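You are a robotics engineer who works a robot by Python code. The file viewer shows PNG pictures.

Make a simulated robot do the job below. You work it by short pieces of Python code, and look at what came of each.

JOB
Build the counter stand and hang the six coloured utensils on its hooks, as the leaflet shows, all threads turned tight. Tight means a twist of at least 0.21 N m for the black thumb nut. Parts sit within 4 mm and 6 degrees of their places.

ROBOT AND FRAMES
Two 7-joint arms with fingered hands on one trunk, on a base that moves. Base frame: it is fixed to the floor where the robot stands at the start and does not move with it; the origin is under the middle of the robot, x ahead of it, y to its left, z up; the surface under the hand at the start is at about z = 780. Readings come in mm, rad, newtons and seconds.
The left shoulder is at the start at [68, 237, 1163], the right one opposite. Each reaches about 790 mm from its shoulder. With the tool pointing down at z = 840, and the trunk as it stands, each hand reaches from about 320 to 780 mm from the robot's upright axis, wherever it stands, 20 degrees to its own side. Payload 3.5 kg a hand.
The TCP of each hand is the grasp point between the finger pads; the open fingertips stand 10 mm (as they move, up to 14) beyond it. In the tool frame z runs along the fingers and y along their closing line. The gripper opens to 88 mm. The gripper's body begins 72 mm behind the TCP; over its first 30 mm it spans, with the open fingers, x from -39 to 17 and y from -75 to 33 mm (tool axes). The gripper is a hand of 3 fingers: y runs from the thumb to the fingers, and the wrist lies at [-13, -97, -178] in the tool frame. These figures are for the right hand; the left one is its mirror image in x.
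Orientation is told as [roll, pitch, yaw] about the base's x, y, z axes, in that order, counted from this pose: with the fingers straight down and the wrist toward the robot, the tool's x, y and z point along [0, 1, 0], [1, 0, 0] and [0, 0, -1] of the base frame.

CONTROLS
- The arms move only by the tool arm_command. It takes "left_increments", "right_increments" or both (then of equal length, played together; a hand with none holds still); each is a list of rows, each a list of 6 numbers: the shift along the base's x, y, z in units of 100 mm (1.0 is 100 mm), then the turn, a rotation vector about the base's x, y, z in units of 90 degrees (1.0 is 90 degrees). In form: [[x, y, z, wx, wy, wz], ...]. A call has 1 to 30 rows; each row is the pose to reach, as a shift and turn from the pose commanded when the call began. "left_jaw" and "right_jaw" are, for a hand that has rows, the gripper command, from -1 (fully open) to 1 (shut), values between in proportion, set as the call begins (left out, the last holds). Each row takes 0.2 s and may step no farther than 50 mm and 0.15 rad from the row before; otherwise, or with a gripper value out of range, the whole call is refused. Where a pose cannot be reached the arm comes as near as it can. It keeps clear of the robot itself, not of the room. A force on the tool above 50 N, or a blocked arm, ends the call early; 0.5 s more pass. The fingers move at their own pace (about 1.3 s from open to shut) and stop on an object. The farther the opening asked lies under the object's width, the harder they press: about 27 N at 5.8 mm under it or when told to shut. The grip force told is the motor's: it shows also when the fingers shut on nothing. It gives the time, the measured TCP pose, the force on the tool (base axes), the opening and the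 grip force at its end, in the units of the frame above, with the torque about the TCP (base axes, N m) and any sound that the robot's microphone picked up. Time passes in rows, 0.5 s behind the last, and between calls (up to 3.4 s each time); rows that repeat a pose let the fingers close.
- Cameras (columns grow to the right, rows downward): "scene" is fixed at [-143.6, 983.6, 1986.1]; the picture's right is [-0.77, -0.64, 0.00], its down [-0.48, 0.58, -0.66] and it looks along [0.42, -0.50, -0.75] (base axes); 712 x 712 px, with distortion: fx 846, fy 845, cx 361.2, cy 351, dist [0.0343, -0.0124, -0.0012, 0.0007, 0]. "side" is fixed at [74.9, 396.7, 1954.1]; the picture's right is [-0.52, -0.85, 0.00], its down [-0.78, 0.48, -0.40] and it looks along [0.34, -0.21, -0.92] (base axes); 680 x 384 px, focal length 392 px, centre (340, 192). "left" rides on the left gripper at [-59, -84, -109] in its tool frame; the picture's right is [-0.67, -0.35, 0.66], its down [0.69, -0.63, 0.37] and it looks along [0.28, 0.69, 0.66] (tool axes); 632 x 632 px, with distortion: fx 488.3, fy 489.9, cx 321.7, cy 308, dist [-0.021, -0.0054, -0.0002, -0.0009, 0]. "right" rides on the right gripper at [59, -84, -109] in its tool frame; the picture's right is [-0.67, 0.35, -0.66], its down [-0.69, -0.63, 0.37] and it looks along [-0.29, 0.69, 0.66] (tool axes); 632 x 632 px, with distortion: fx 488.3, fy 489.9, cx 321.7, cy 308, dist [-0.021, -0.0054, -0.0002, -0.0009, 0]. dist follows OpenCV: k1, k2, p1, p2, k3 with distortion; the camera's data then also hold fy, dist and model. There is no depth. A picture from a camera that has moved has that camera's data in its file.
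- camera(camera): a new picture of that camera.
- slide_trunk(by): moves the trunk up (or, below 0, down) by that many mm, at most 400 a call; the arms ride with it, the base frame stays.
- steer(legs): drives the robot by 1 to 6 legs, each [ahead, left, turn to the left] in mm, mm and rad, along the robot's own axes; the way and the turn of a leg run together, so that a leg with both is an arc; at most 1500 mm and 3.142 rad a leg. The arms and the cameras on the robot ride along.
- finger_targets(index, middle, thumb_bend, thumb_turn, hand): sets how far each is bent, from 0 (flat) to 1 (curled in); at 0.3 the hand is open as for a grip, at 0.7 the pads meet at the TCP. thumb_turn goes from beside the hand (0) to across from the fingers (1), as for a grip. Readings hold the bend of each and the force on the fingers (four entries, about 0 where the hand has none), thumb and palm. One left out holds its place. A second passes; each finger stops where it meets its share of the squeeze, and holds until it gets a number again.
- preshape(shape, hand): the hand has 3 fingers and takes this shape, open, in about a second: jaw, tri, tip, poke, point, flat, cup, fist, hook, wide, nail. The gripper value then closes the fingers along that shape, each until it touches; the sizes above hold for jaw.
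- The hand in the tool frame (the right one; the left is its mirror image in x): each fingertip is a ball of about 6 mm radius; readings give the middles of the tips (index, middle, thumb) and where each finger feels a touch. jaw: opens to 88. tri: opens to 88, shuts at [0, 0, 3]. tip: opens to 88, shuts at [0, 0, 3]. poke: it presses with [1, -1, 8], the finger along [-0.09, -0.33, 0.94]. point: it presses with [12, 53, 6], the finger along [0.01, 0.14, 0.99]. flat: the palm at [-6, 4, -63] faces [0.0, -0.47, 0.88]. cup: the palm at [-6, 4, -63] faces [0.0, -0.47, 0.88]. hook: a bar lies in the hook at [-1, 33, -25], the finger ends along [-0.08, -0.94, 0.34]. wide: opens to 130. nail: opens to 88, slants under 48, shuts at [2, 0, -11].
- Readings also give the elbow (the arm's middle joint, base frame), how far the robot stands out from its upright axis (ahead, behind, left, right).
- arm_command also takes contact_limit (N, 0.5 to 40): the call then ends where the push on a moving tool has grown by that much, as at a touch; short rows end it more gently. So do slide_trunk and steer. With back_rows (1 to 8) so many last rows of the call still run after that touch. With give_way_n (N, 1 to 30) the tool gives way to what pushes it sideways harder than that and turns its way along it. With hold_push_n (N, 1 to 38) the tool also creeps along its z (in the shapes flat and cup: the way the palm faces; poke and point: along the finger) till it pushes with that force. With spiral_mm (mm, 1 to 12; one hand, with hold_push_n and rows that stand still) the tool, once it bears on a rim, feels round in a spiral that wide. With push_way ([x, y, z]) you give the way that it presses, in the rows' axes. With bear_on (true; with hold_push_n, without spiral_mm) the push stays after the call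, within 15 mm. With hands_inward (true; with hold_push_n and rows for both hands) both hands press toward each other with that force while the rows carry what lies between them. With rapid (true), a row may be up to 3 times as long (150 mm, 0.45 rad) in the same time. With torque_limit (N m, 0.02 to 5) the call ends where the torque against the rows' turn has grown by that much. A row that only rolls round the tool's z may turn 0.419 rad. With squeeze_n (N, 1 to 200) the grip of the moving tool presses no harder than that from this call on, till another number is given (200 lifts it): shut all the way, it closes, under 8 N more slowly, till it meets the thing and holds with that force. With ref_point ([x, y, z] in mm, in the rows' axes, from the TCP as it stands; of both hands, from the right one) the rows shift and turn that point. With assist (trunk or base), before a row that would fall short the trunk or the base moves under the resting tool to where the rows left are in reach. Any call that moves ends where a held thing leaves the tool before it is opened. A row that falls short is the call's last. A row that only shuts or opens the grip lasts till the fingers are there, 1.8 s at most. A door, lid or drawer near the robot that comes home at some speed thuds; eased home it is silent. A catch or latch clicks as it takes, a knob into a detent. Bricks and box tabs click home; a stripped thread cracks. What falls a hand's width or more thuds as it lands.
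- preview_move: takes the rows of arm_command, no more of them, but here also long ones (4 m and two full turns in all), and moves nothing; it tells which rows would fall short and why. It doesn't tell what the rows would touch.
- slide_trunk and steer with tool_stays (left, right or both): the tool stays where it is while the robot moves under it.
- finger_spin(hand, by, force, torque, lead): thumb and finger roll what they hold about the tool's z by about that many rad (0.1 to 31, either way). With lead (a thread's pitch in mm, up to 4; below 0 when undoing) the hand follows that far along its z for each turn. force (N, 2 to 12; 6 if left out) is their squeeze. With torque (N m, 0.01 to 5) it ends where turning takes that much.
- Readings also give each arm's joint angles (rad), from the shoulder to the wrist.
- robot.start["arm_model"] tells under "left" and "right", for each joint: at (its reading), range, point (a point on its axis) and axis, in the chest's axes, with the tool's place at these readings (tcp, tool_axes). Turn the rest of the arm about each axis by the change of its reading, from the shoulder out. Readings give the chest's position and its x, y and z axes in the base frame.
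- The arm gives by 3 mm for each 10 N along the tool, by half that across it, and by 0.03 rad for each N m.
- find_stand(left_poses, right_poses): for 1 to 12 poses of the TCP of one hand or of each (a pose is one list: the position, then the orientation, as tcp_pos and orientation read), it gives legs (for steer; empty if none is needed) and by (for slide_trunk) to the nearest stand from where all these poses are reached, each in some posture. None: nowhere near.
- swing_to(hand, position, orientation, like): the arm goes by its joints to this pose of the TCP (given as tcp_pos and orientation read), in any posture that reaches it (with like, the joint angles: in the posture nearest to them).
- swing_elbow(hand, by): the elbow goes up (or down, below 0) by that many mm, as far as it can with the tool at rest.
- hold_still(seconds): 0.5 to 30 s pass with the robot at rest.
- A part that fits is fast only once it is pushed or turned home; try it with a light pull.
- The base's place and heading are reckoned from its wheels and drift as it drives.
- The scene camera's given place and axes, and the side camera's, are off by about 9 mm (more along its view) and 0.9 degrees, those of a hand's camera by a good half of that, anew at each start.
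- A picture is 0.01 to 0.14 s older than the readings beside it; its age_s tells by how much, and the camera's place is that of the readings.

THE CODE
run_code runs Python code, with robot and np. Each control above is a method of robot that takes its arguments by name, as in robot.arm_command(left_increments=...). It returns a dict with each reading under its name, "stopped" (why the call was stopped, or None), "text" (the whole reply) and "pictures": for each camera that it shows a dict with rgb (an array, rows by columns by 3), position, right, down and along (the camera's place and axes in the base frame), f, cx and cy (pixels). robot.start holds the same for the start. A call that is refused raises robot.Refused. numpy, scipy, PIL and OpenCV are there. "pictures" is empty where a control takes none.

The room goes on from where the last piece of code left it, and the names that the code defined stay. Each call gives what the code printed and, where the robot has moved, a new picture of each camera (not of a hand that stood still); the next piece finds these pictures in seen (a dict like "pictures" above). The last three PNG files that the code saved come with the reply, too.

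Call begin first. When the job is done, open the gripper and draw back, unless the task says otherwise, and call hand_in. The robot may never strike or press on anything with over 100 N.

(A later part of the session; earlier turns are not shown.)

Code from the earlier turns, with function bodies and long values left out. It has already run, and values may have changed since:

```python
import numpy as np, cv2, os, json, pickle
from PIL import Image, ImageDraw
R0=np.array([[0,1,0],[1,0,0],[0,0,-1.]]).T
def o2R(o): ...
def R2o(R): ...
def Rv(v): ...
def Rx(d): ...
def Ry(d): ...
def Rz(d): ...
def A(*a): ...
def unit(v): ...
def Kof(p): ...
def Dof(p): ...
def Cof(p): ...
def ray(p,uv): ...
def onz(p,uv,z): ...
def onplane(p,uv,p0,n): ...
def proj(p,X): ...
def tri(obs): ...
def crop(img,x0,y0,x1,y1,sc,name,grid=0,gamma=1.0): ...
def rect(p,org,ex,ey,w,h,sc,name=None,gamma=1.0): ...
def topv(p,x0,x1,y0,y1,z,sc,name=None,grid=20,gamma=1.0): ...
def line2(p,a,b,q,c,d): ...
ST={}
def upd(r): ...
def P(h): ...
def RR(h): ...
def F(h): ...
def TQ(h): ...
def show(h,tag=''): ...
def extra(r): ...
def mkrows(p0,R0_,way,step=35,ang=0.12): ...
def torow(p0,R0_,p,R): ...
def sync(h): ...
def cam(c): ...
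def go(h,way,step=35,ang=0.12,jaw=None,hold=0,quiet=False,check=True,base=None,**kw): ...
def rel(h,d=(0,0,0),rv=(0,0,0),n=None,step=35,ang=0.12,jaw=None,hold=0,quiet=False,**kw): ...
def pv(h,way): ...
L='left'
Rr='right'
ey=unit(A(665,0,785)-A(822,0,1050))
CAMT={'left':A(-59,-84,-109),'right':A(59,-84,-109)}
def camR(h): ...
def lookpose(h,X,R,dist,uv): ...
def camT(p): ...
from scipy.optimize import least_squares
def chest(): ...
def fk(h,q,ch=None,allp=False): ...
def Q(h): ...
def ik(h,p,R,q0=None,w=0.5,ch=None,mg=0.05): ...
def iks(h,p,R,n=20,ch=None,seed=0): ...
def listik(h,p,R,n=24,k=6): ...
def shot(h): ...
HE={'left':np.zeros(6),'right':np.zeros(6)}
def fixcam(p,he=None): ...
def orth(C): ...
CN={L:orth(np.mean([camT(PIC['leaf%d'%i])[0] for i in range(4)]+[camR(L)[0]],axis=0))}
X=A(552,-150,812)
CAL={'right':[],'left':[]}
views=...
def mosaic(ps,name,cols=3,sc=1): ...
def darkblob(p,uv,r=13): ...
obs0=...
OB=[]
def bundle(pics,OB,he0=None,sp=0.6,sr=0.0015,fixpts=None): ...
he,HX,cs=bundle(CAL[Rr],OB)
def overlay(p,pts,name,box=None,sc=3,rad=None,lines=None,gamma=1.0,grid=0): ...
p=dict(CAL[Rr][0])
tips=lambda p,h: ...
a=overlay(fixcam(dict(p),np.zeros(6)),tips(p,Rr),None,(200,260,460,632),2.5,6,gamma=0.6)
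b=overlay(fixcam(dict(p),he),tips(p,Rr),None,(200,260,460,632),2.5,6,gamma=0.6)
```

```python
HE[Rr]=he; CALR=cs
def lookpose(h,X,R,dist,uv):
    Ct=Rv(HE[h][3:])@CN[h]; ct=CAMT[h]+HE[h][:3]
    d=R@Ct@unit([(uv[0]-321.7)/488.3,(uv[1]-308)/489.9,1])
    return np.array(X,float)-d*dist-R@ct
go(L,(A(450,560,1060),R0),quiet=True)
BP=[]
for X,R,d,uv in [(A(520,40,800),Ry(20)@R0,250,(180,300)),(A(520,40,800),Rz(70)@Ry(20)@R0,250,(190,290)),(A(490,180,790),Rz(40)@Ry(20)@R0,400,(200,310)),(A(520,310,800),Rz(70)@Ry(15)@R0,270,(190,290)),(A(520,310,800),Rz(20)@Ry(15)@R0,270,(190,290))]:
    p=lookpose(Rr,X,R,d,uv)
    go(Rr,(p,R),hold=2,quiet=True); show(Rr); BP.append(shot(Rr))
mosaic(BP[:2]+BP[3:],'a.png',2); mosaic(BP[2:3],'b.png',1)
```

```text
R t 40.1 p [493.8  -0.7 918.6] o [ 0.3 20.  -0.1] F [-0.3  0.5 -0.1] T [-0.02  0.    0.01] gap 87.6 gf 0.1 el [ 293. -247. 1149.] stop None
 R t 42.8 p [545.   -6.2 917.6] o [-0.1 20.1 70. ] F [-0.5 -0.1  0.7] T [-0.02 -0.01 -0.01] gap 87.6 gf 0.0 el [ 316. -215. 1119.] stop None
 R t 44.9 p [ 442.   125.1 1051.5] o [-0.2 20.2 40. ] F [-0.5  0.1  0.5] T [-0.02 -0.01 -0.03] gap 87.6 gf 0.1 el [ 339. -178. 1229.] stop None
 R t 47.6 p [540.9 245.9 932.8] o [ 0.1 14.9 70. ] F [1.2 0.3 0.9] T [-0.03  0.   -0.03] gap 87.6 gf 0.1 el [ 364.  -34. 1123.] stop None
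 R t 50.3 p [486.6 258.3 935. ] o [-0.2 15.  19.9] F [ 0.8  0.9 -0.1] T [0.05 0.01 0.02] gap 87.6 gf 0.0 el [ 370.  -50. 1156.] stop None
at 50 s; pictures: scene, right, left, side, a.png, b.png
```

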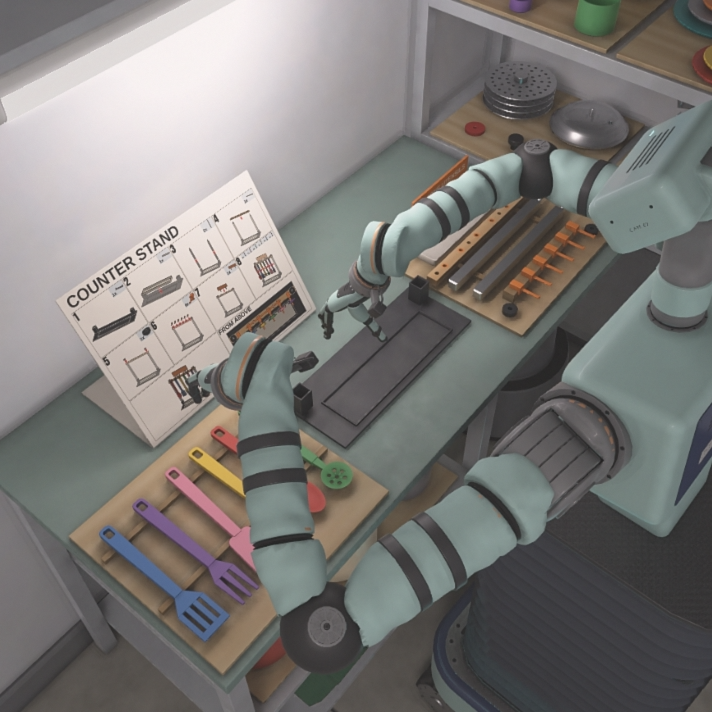

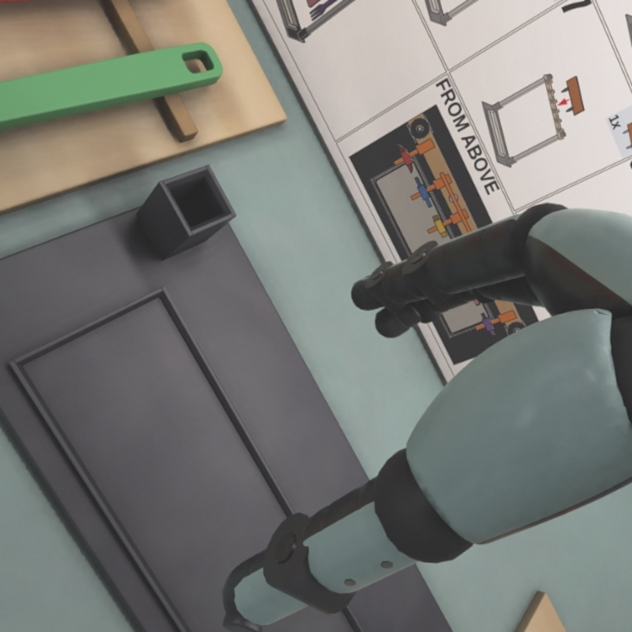

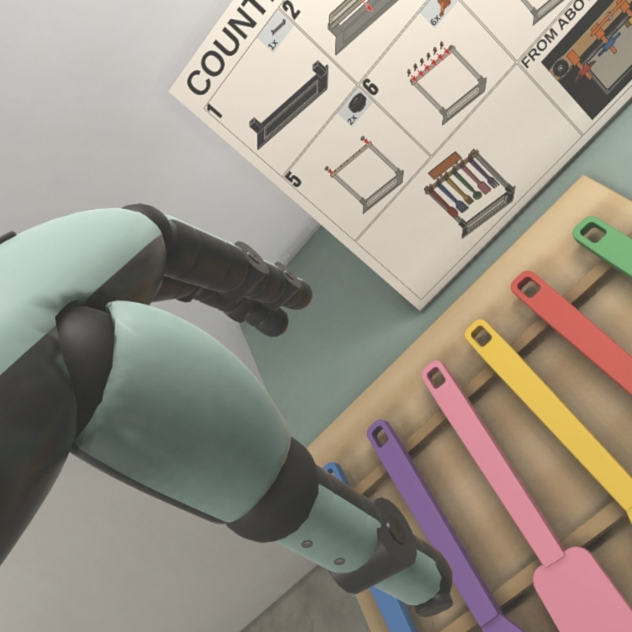

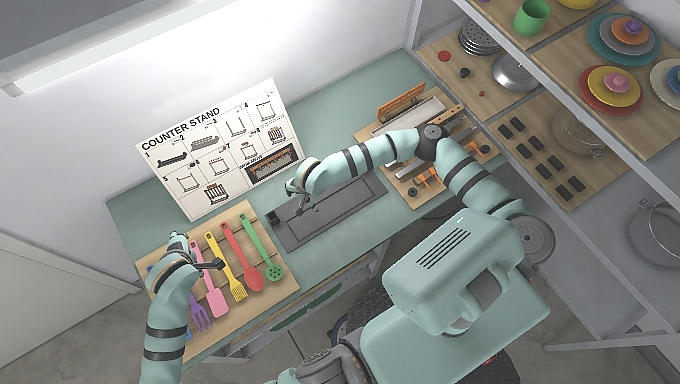

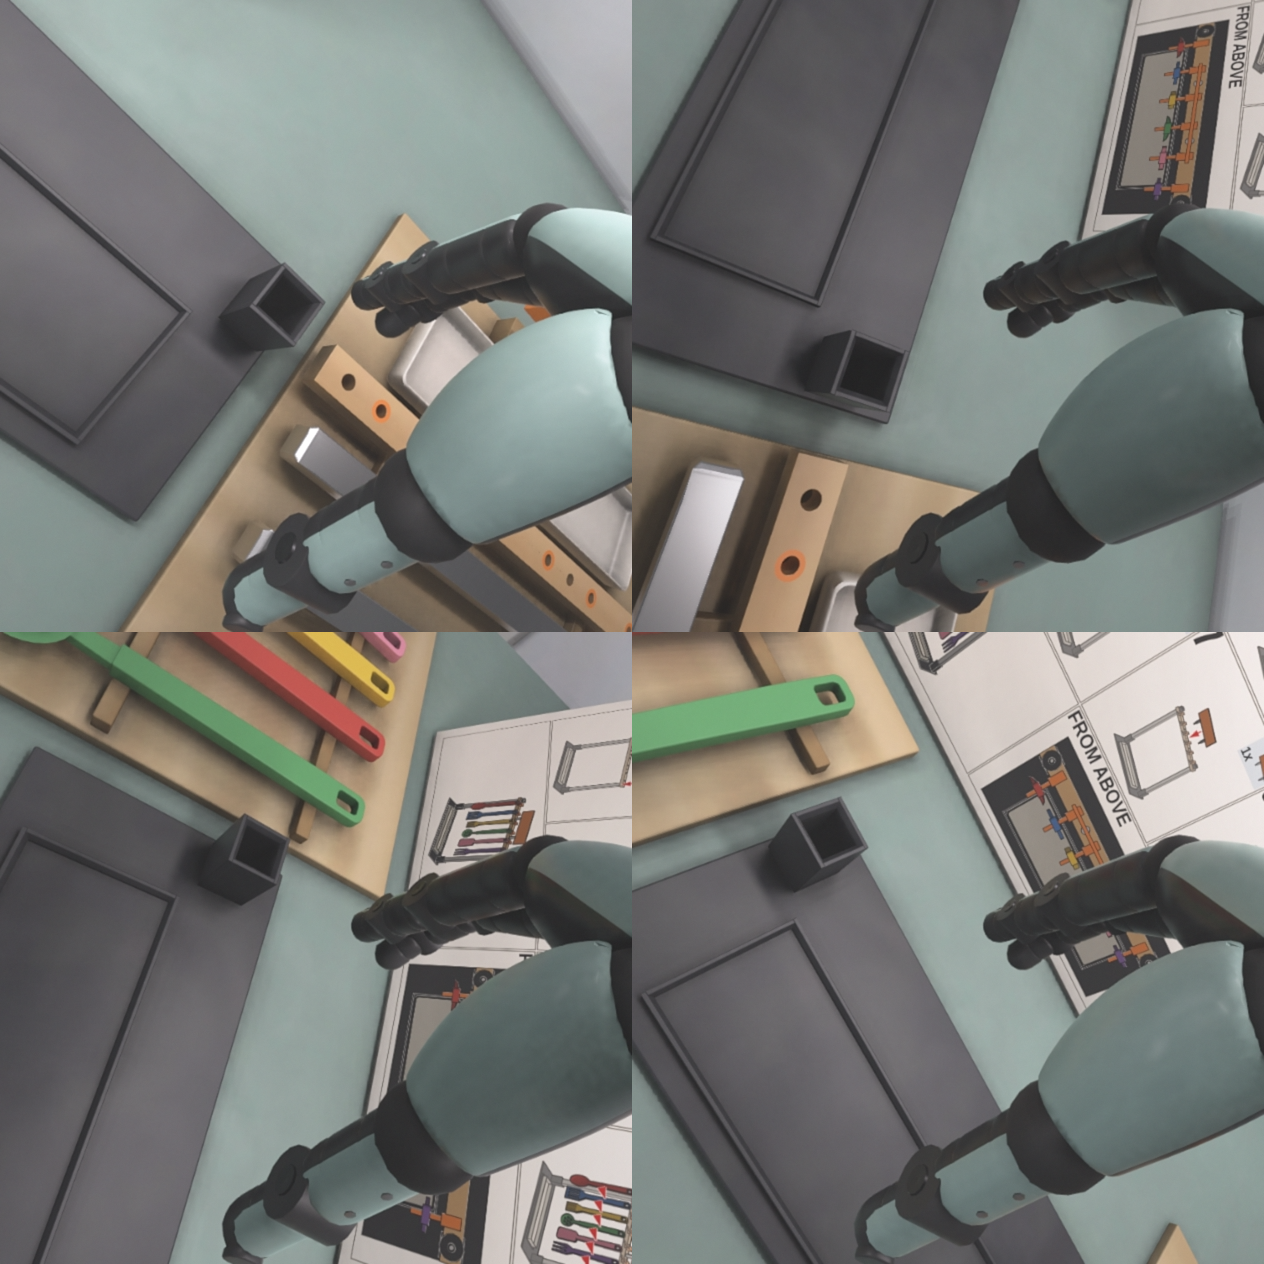

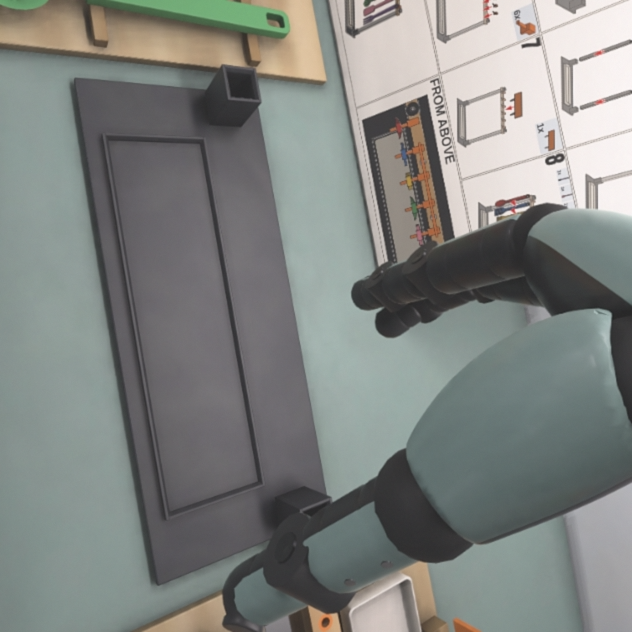

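```python
def T_(name,*obs):
    X,e=tri([(p,uv) for p,uv in obs]); print(name,X.round(1),e); return X
# right socket outer top corners
s1=T_('R sock +x+y',(BP[0],(284,263)),(BP[1],(276,351)))
s2=T_('R sock +x-y',(BP[0],(324,303)),(BP[1],(257,409)))
s3=T_('R sock -x-y',(BP[0],(293,346)),(BP[1],(200,391)))
s4=T_('R sock -x+y',(BP[0],(250,305)),(BP[1],(222,331)))
T_('L sock +x+y',(BP[3],(289,206)),(BP[4],(209,166)),(BP[2],(254,68)))
T_('L sock +x-y',(BP[3],(273,249)),(BP[4],(235,215)),(BP[2],(260,102)))
T_('L sock -x-y',(BP[3],(228,227)),(BP[4],(187,235)),(BP[2],(226,99)))
T_('L sock -x+y',(BP[3],(245,182)),(BP[4],(161,182)),(BP[2],(222,66)))
T_('rim +x-y',(BP[0],(188,311)),(BP[1],(189,305)),(BP[2],(262,485)))
T_('rim -x-y',(BP[0],(78,442)),(BP[1],(19,238)),(BP[2],(166,517)))
T_('rim +x+y',(BP[3],(177,266)),(BP[4],(165,288)),(BP[2],(205,138)))
T_('rim -x+y',(BP[3],(21,197)),(BP[4],(10,363)),(BP[2],(104,134)))
T_('plate -x-y',(BP[0],(135,520)),(BP[2],(158,584)))
T_('board corner',(CALR[0],(130,182)),(CALR[1],(173,40)),(CALR[2],(324,134)),(CALR[4],(243,256)))
T_('sign top left',(CALR[0],(289,214)),(CALR[1],(358,89)),(CALR[2],(434,203)),(CALR[3],(422,364)),(CALR[5],(250,5)))
T_('sign bottom left',(CALR[0],(242,253)),(CALR[1],(301,141)),(CALR[2],(371,233)),(CALR[3],(357,378)),(CALR[4],(300,328)),(CALR[5],(203,76)))
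T_('sign top right',(CALR[2],(517,558)),(CALR[4],(486,611)),(CALR[5],(496,161)))
T_('tray corner',(CALR[0],(167,248)),(CALR[1],(210,130)),(CALR[2],(313,190)),(CALR[3],(327,319)),(CALR[5],(115,102)))
T_('tray corner',(CALR[0],(112,308)),(CALR[1],(131,208)),(CALR[2],(222,191)),(CALR[3],(250,267)),(CALR[5],(88,211)))
```

```text
R sock +x+y [556.4  20.1 836.6] [0.2, 0.3]
R sock +x-y [555.8  -6.8 838.8] [0.4, 0.4]
R sock -x-y [529.6  -7.8 837.9] [0.8, 0.9]
R sock -x+y [530.2  19.2 835.1] [0.4, 0.4]
L sock +x+y [546.5 362.6 834.3] [0.9, 0.9, 1.2]
L sock +x-y [546.9 335.2 833.8] [1.1, 1.6, 0.4]
L sock -x-y [520.7 335.9 829.8] [1.1, 0.9, 1.3]
L sock -x+y [520.7 362.9 831. ] [0.6, 1.4, 1.1]
rim +x-y [520.   32.8 793. ] [0.6, 3.2, 2.3]
rim -x-y [442.1  30.2 791.3] [2.6, 1.2, 0.8]
rim +x+y [512.3 319.8 792.9] [1.0, 0.7, 0.5]
rim -x+y [433.2 317.9 791.8] [2.2, 1.4, 1.0]
plate -x-y [430.5 -15.7 786.3] [0.6, 0.5]
board corner [674.4 -29.7 788. ] [0.6, 0.4, 1.3, 0.9]
sign top left [ 664.4 -120.7  886.6] [0.8, 1.0, 0.5, 2.2, 0.8]
sign bottom left [ 663.2 -121.   831.5] [0.4, 0.1, 0.4, 0.6, 0.9, 0.6]
sign top right [ 673.3 -319.4  885.9] [0.8, 0.5, 0.3]
tray corner [640.9 -82.9 805.6] [2.2, 0.6, 2.2, 0.5, 1.1]
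tray corner [575.7 -85.2 803.3] [1.2, 1.5, 1.6, 1.2, 5.3]
at 50 s; pictures: none, as the robot has not moved
```

```python
ims=[topv(BP[i],515,570,-20,35,836,10,grid=10,gamma=0.6) for i in (0,1)]+[topv(BP[i],505,560,322,377,835,10,grid=10,gamma=0.6) for i in (3,4)]
mosaic(ims,'a.png',2)
ims=[topv(BP[i],420,540,10,70,792,6,grid=10,gamma=0.6) for i in (0,1)]+[topv(BP[i],420,540,280,340,792,6,grid=10,gamma=0.6) for i in (3,4)]
mosaic(ims,'b.png',4)
ims=[topv(CALR[i],530,680,-400,-40,805,3.6,grid=20,gamma=0.8) for i in (2,6)]
mosaic(ims,'c.png',1)
```

```text
at 50 s; pictures: a.png, b.png, c.png
```

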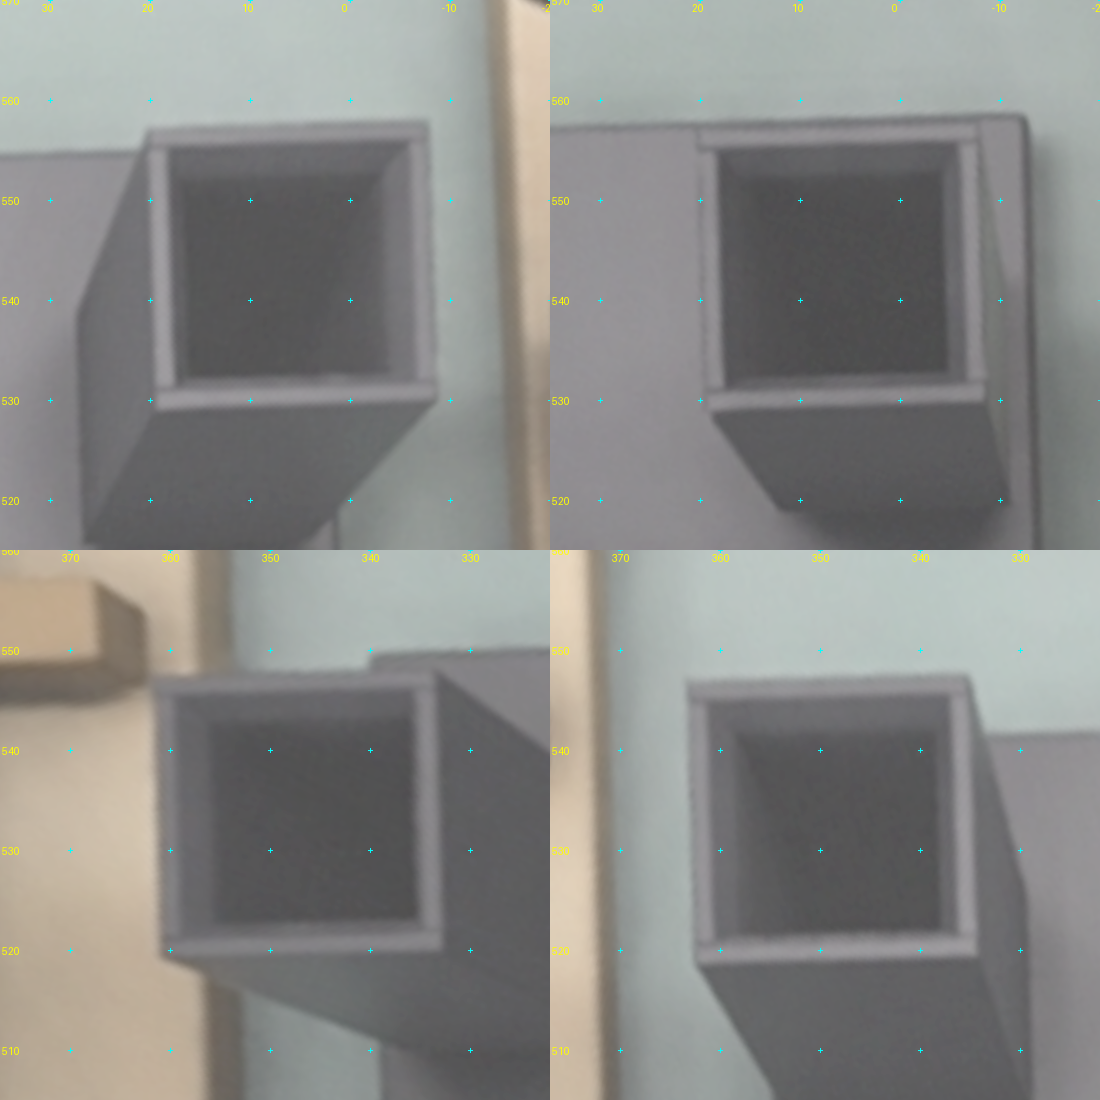

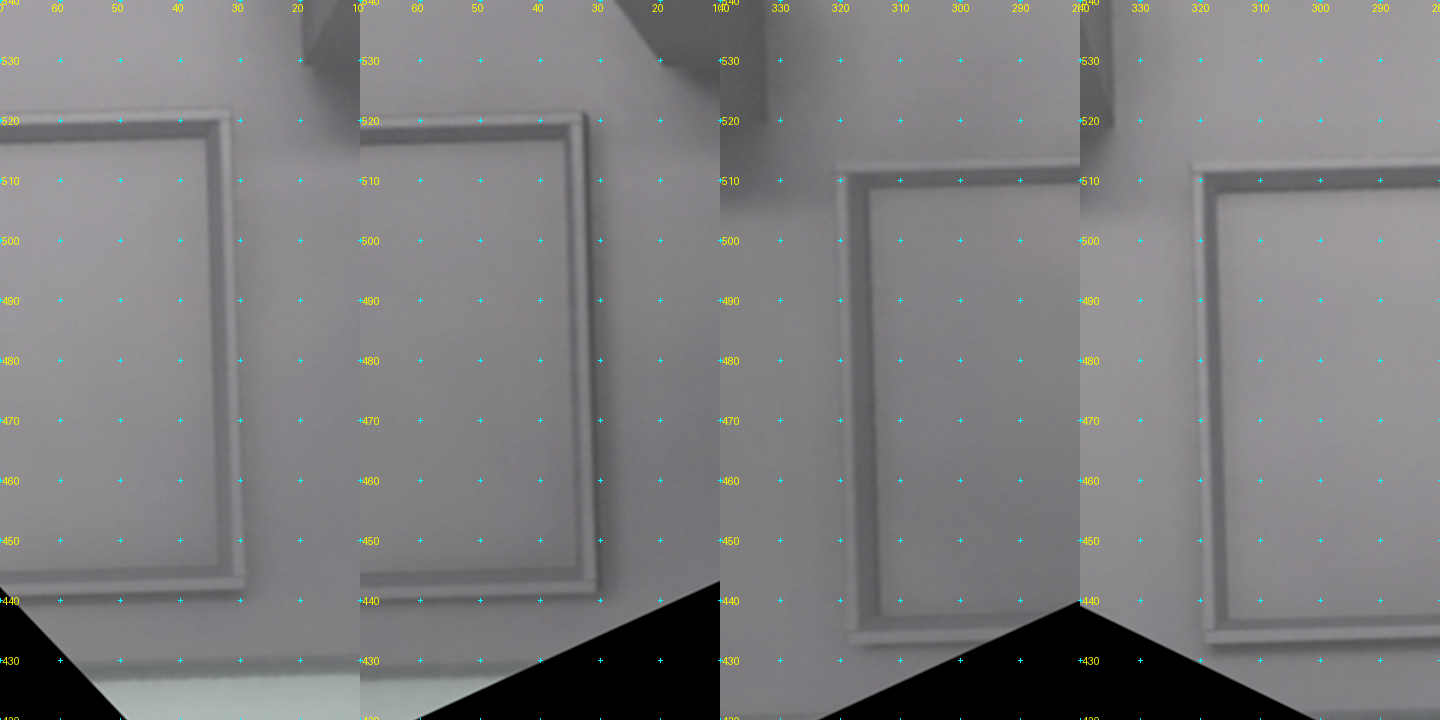

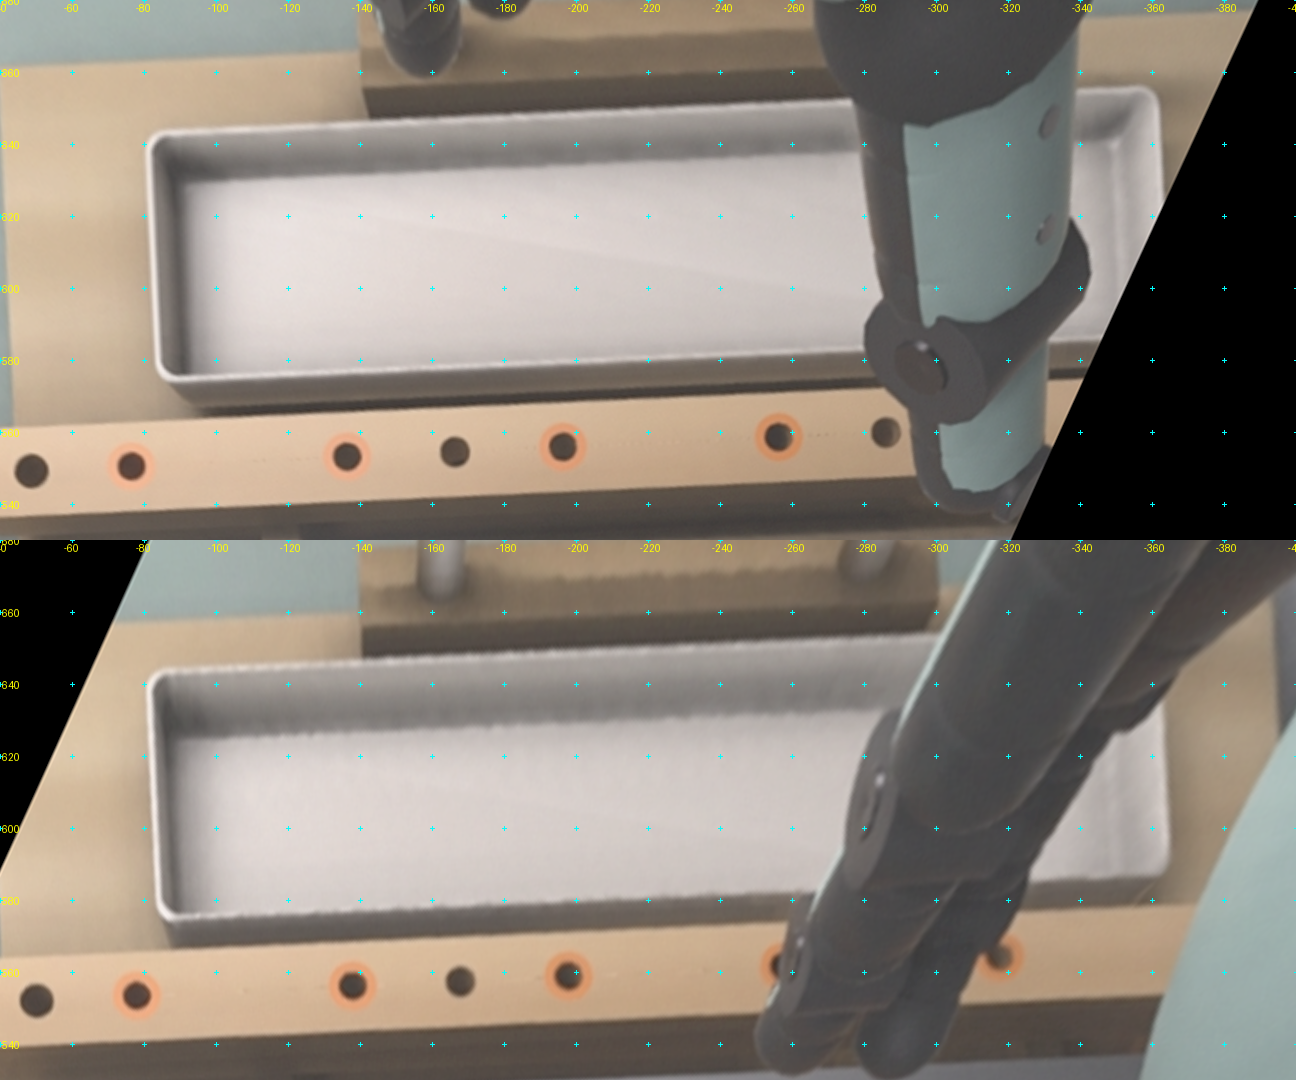

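```python
go(Rr,[(A(480,200,1020),None),(A(500,-80,1030),R0)],quiet=True); show(Rr)
X=A(715,400,870)
CAL[L]=[]
for R,d,uv in [(R0,330,(450,220)),(Rz(-40)@Ry(-10)@R0,310,(440,260)),(Rz(-75)@Ry(-20)@R0,340,(420,150)),(Rz(-20)@Ry(-40)@R0,310,(470,330)),(Rz(25)@Ry(-15)@R0,330,(450,300)),(Rz(-10)@Ry(15)@R0,360,(400,120))]:
    p=lookpose(L,X,R,d,uv)
    tp=[p+R@A(*t) for t in ST['left_fingertips']]
    clr=min((t-A(665,0,785))@A(-0.86,0,0.51) for t in tp)
    print(p.round(),clr)
    if clr<45 or min(t[2] for t in tp)<870: print('skip'); continue
    go(L,(p,R),hold=2,quiet=True); show(L); CAL[L].append(shot(L))
mosaic(CAL[L],'a.png',3,0.7)
```

```text
R t 53.5 p [ 500.9  -77.6 1028.2] o [0.1 0.1 0.3] F [ 0.3 -0.5  0. ] T [ 0.02  0.   -0.03] gap 87.6 gf 0.1 el [ 212. -314. 1216.] stop None
[ 574.  463. 1002.] 144.23577645741707
 L t 55.2 p [ 574.6  463.1 1001.1] o [0.1 0.  0.2] F [ 1.1  1.  -0.3] T [-0.02 -0.01 -0.04] gap 87.7 gf 0.0 el [ 256.  629. 1077.] stop None
[637. 521. 974.] 85.55130594203396
 L t 57.4 p [637.7 519.9 975. ] o [ -0.3 -10.1 -40. ] F [-0.6  0.  -0.7] T [-0.04 -0.01 -0.02] gap 87.7 gf 0.0 el [ 270.  608. 1059.] stop None
[741. 618. 908.] -13.279623269780409
skip
[574. 479. 933.] 133.7680319795905
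 L t 59.1 p [573.4 478.9 930.3] o [  0.3 -39.6 -20.5] F [0.4 0.1 0.2] T [ 0.   -0.01  0.  ] gap 87.7 gf 0.1 el [123. 587. 917.] stop None
[569. 363. 991.] 153.4027760751778
 L t 62.1 p [567.6 362.2 990.6] o [  0.1 -15.3  24.9] F [ 0.5 -0.3  0.5] T [-0.01 -0.03  0.  ] gap 87.7 gf 0.0 el [248. 396. 933.] stop None
[ 557.  517. 1019.] 162.43274511207738
 L t 64.9 p [ 556.9  519.1 1021.1] o [ 0.  15.  -9.6] F [ 0.3 -0.6  0. ] T [-0.02  0.03 -0.04] gap 87.7 gf 0.1 el [ 304.  525. 1020.] stop None
at 65 s; pictures: scene, right, left, side, a.png
```

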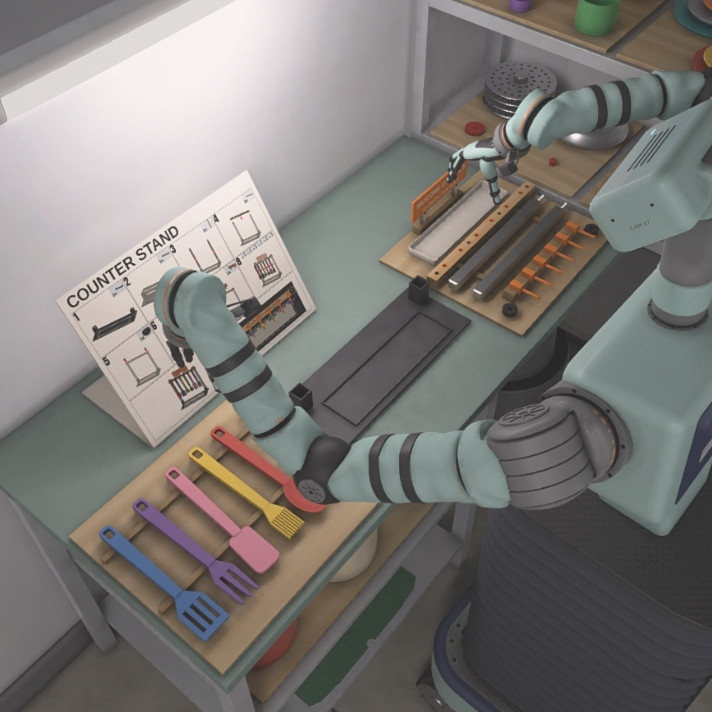

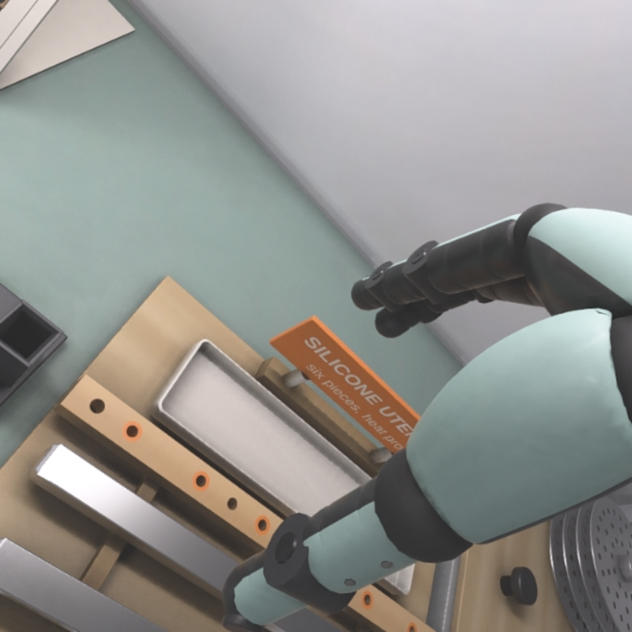

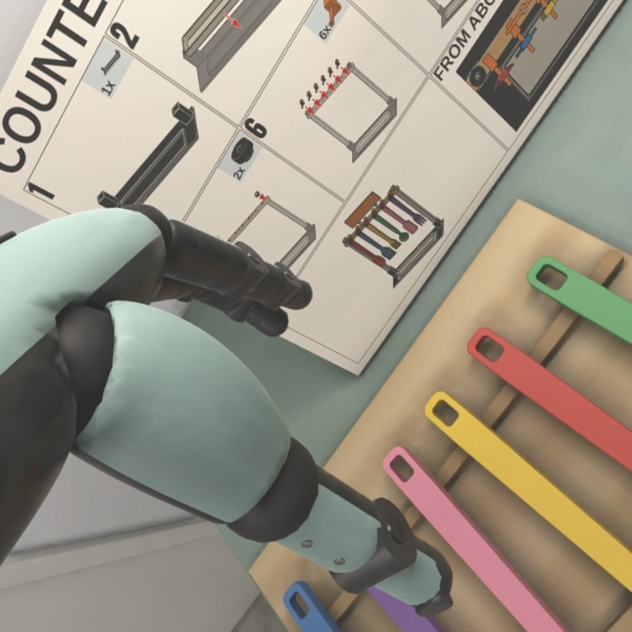

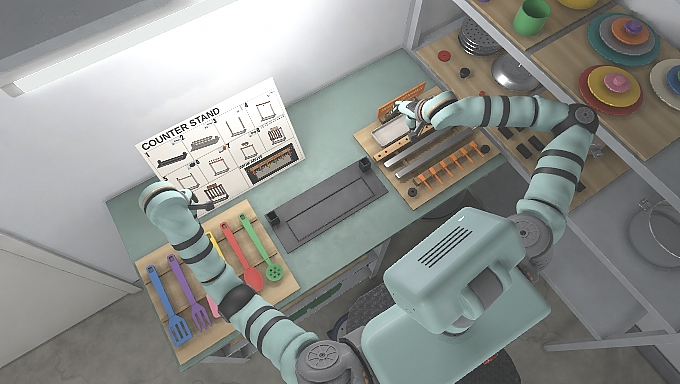

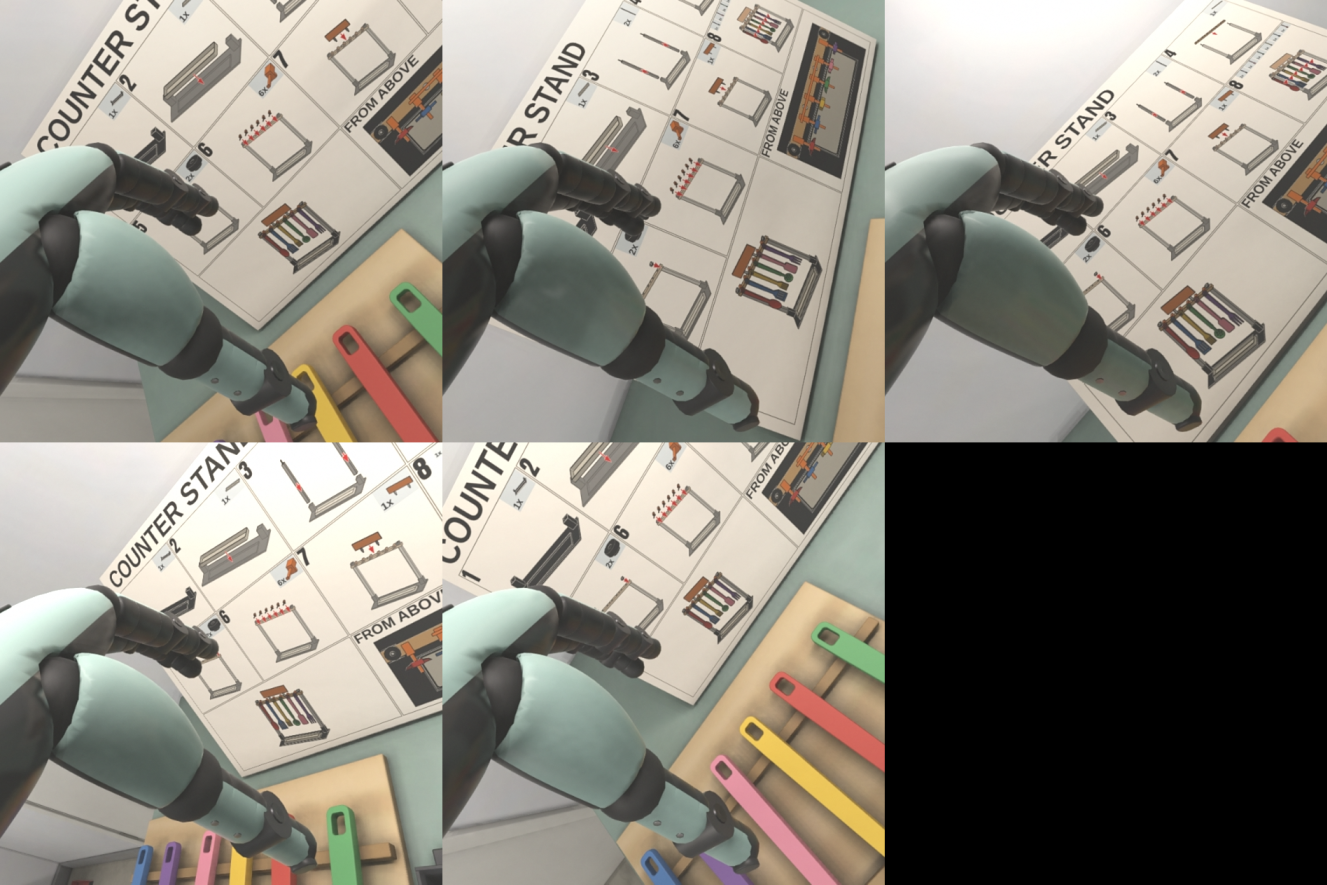

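```python
from scipy.sparse import lil_matrix
LO=A(822,590,1050); LX=A(0,-1,0); LY=ey; sc=2.0
lp=CAL[L]+[BP[1],BP[2],BP[3],BP[4]]
rs=[cv2.cvtColor(rect(p,LO,LX,LY,440,320,sc),cv2.COLOR_RGB2GRAY) for p in lp]
ref=1
pts=cv2.goodFeaturesToTrack(cv2.GaussianBlur(rs[ref],(0,0),1.5),70,0.03,40).reshape(-1,2).round().astype(int)
OBL=[]
for j,(u,v) in enumerate(pts):
    h_=20;S_=34
    if u<h_+S_ or v<h_+S_ or u>=880-h_-S_ or v>=640-h_-S_: continue
    T=rs[ref][v-h_:v+h_+1,u-h_:u+h_+1]
    if T.min()<5: continue
    o=[]
    for i in range(len(lp)):
        W=rs[i][v-h_-S_:v+h_+S_+1,u-h_-S_:u+h_+S_+1]
        m=cv2.matchTemplate(W,T,cv2.TM_CCOEFF_NORMED); _,mx,_,(a,b)=cv2.minMaxLoc(m)
        if mx<0.9 or not(0<a<2*S_ and 0<b<2*S_): continue
        if W[b:b+2*h_+1,a:a+2*h_+1].min()<5: continue
        da=(m[b,a-1]-m[b,a+1])/(2*(m[b,a-1]-2*m[b,a]+m[b,a+1])); db=(m[b-1,a]-m[b+1,a])/(2*(m[b-1,a]-2*m[b,a]+m[b+1,a]))
        Xp=LO+LX*(u+a+da-S_+.5)/sc+LY*(v+b+db-S_+.5)/sc
        o.append((i,'f%d'%j,proj(lp[i],Xp)))
    if len(o)>=4: OBL+=o
print(len(OBL),[sum(1 for o in OBL if o[0]==i) for i in range(len(lp))])
def bundle2(pics,OB,sp=0.6,sr=0.0015):
    from collections import Counter
    cnt=Counter(k for i,k,c in OB); OB=[o for o in OB if cnt[o[1]]>=2]
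    ks=sorted(set(k for i,k,c in OB),key=str)
    X0=np.array([tri([(pics[i],c) for i,kk,c in OB if kk==k])[0] for k in ks])
    n=len(pics); ki={k:j for j,k in enumerate(ks)}
    per=[([ki[k] for ii,k,c in OB if ii==i],np.array([c for ii,k,c in OB if ii==i])) for i in range(n)]
    def hes(x): return {L:np.r_[x[:3],x[3:6]/300],Rr:np.r_[x[6:9],x[9:12]/300]}
    def cams(x):
        out=[];H=hes(x)
        for i,p in enumerate(pics):
            q=dict(p); d=x[12+6*i:18+6*i]; q['tcp']=p['tcp']+d[:3]; q['Rm']=Rv(d[3:]/300)@p['Rm']
            out.append(fixcam(q,H[p['hand']]))
        return out
    def f(x):
        cs=cams(x); Xs=x[12+6*n:].reshape(-1,3); r=[]
        for i in range(n):
            if per[i][0]: r.append(((proj(cs[i],Xs[per[i][0]])-per[i][1])/0.4).ravel())
        d=x[12:12+6*n].reshape(-1,6)
        return np.r_[np.concatenate(r),(d[:,:3]/sp).ravel(),(d[:,3:]/300/sr).ravel(),x[:3]/6,x[3:6]/300/0.007,x[6:9]/6,x[9:12]/300/0.007]
    s=least_squares(f,np.r_[np.zeros(12+6*n),X0.ravel()],loss='soft_l1',f_scale=2,max_nfev=30)
    sd=np.sqrt(np.diag(np.linalg.inv(s.jac.T@s.jac)))
    print('med px',np.median(np.abs(s.fun[:2*len(OB)]))*0.4,'max',np.abs(s.fun[:2*len(OB)]).max()*.4)
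    for o in (0,6): print('he',s.x[o:o+3],np.degrees(s.x[o+3:o+6]/300),'sd',sd[o:o+3],np.degrees(sd[o+3:o+6]/300))
    print('pose corr',s.x[12:12+6*n].reshape(-1,6).round(1).tolist())
    return hes(s.x),dict(zip(ks,s.x[12+6*n:].reshape(-1,3))),cams(s.x)
allp=lp+CAL[Rr]
OBA=OBL+[(i+len(lp),k,c) for i,k,c in OB]
H2,HX2,cs2=bundle2(allp,OBA)
for k in (0,1,2,3,4,5,6,9): print(k,HX2[k],np.linalg.norm(HX2[k]-HX2[0]))
p=CAL[L][0]
a=overlay(fixcam(dict(p),H2[L]),tips(p,L),None,(200,260,460,632),2.5,6,gamma=0.6)
p=BP[0]
b=overlay(fixcam(dict(p),H2[Rr]),tips(p,Rr),None,(200,260,460,632),2.5,6,gamma=0.6)
mosaic([a,b],'a.png',2)
```

```text
170 [26, 30, 29, 28, 16, 6, 17, 8, 10]
med px 0.03489699296316928 max 0.37061643829684954
he [1.582 3.906 1.476] [ 0.248 -0.216  0.73 ] sd [0.888 0.808 0.992] [0.117 0.106 0.123]
he [ 3.291  5.529 10.503] [-0.024 -0.524  0.203] sd [0.79  0.753 1.064] [0.111 0.112 0.128]
pose corr [[-0.4, -0.8, 0.5, -0.1, -0.0, -0.3], [0.2, -0.0, -0.5, 0.2, 0.0, -0.1], [-0.1, 0.5, 0.2, -0.1, 0.0, 0.1], [0.3, 0.5, -0.3, -0.0, -0.1, 0.1], [0.1, -0.2, 0.0, -0.1, 0.0, -0.0], [0.1, -0.1, 0.0, 0.0, -0.0, -0.1], [0.1, -0.2, -0.0, 0.1, -0.0, -0.2], [-0.2, 0.5, -0.1, 0.1, 0.0, 0.2], [-0.1, -0.3, 0.1, -0.2, -0.1, 0.0], [0.0, 0.0, 0.3, 0.0, -0.0, 0.0], [-0.3, 0.3, 0.2, 0.1, 0.1, -0.2], [-0.4, -0.3, -0.2, -0.3, 0.1, 0.2], [-0.1, 0.2, -0.1, 0.0, 0.0, 0.2], [0.3, -0.2, 0.1, 0.1, -0.1, -0.2], [0.4, 0.1, -0.0, 0.1, -0.1, 0.0], [0.0, -0.1, -0.3, -0.1, 0.1, -0.1]]
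0 [546.218 -53.345 812.825] 0.0
1 [547.478 -80.337 813.08 ] 27.02269464575389
2 [ 550.057 -138.281  813.121] 85.02299465343133
3 [ 551.333 -167.21   812.915] 113.97915465188166
4 [ 552.725 -196.215  813.074] 143.018045768753
5 [ 555.29  -254.16   813.122] 201.01998773093572
6 [ 556.52  -283.046  813.283] 229.93226679513705
9 [ 561.242 -395.526  813.997] 342.5119125753226
at 65 s; pictures: a.png
```

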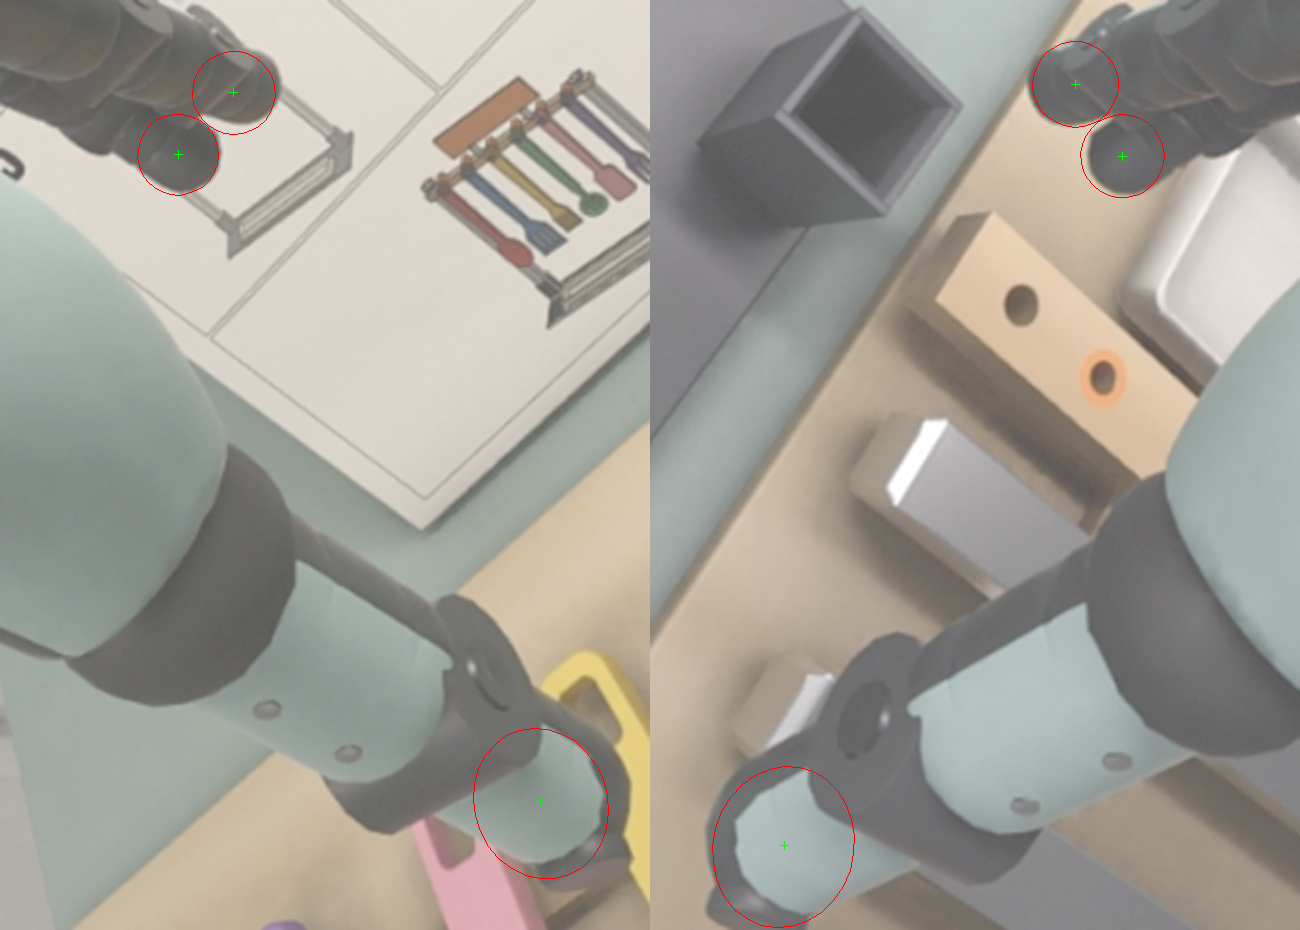

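```python
HE.update(H2)
go(Rr,(A(480,60,1000),R0),jaw=0.75,hold=4)
print(ST['right_fingertips'])
R=Rz(-90)@Ry(-45)@R0
p=lookpose(L,A(470,60,1040),R,300,(470,210)); print(p)
print(pv(L,[(A(500,450,1060),Rz(-30)@R0),(p,R)]))
go(L,[(A(500,450,1060),Rz(-30)@R0),(p,R)],hold=2)
s_=shot(L)
def sideview(p,X,ex,ey_,w,h,sc,name=None,gamma=1.0,grid=10):
    o=rect(p,np.array(X)-np.array(ex)*w/2-np.array(ey_)*h/2,ex,ey_,w,h,sc,gamma=gamma)
    im=Image.fromarray(o); d=ImageDraw.Draw(im)
    for a in range(-int(w/2/grid)*grid,int(w/2)+1,grid):
        d.text(((a+w/2)*sc-6,2),str(a),fill=(255,255,0))
        for b in range(-int(h/2/grid)*grid,int(h/2)+1,grid):
            X_,Y_=(a+w/2)*sc,(b+h/2)*sc; d.line([X_-2,Y_,X_+2,Y_],fill=(0,255,255)); d.line([X_,Y_-2,X_,Y_+2],fill=(0,255,255))
    for b in range(-int(h/2/grid)*grid,int(h/2)+1,grid): d.text((2,(b+h/2)*sc-5),str(-b),fill=(255,255,0))
    if name: im.save(name)
    return im
sideview(s_,P(Rr)+A(0,0,50),[-1,0,0],[0,0,-1],220,180,5,'a.png',gamma=0.7)
```

```text
R t 67.2 p [ 478.1   59.1 1000.2] o [ 0.1  0.1 -0.2] F [0.9 0.5 0. ] T [ 0.02  0.01 -0.03] gap 10.3 gf 0.0 el [ 310. -233. 1193.] stop None
   | right joints allow a turn about the tool's z of: [1.571, -2.443]
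[[5.0, 11.1, 3.4], [-9.3, 11.2, 3.1], [0.1, -11.9, 3.0]]
[ 546.504  226.311 1036.382]
every row is in reach
left fingertips at the last pose, as now bent (base frame): [[542.0, 188.0, 1069.0], [556.0, 186.0, 1069.0], [548.0, 258.0, 1000.0]]
 L t 71.3 p [ 547.8  224.  1036.1] o [  0.2 -45.  -90.5] F [0.6 0.2 0.2] T [ 0.   -0.03  0.02] gap 87.7 gf 0.1 el [296. 438. 978.] stop None
   | left joints allow a turn about the tool's z of: [1.047, -2.443]
at 71 s; pictures: scene, right, left, side, a.png
```

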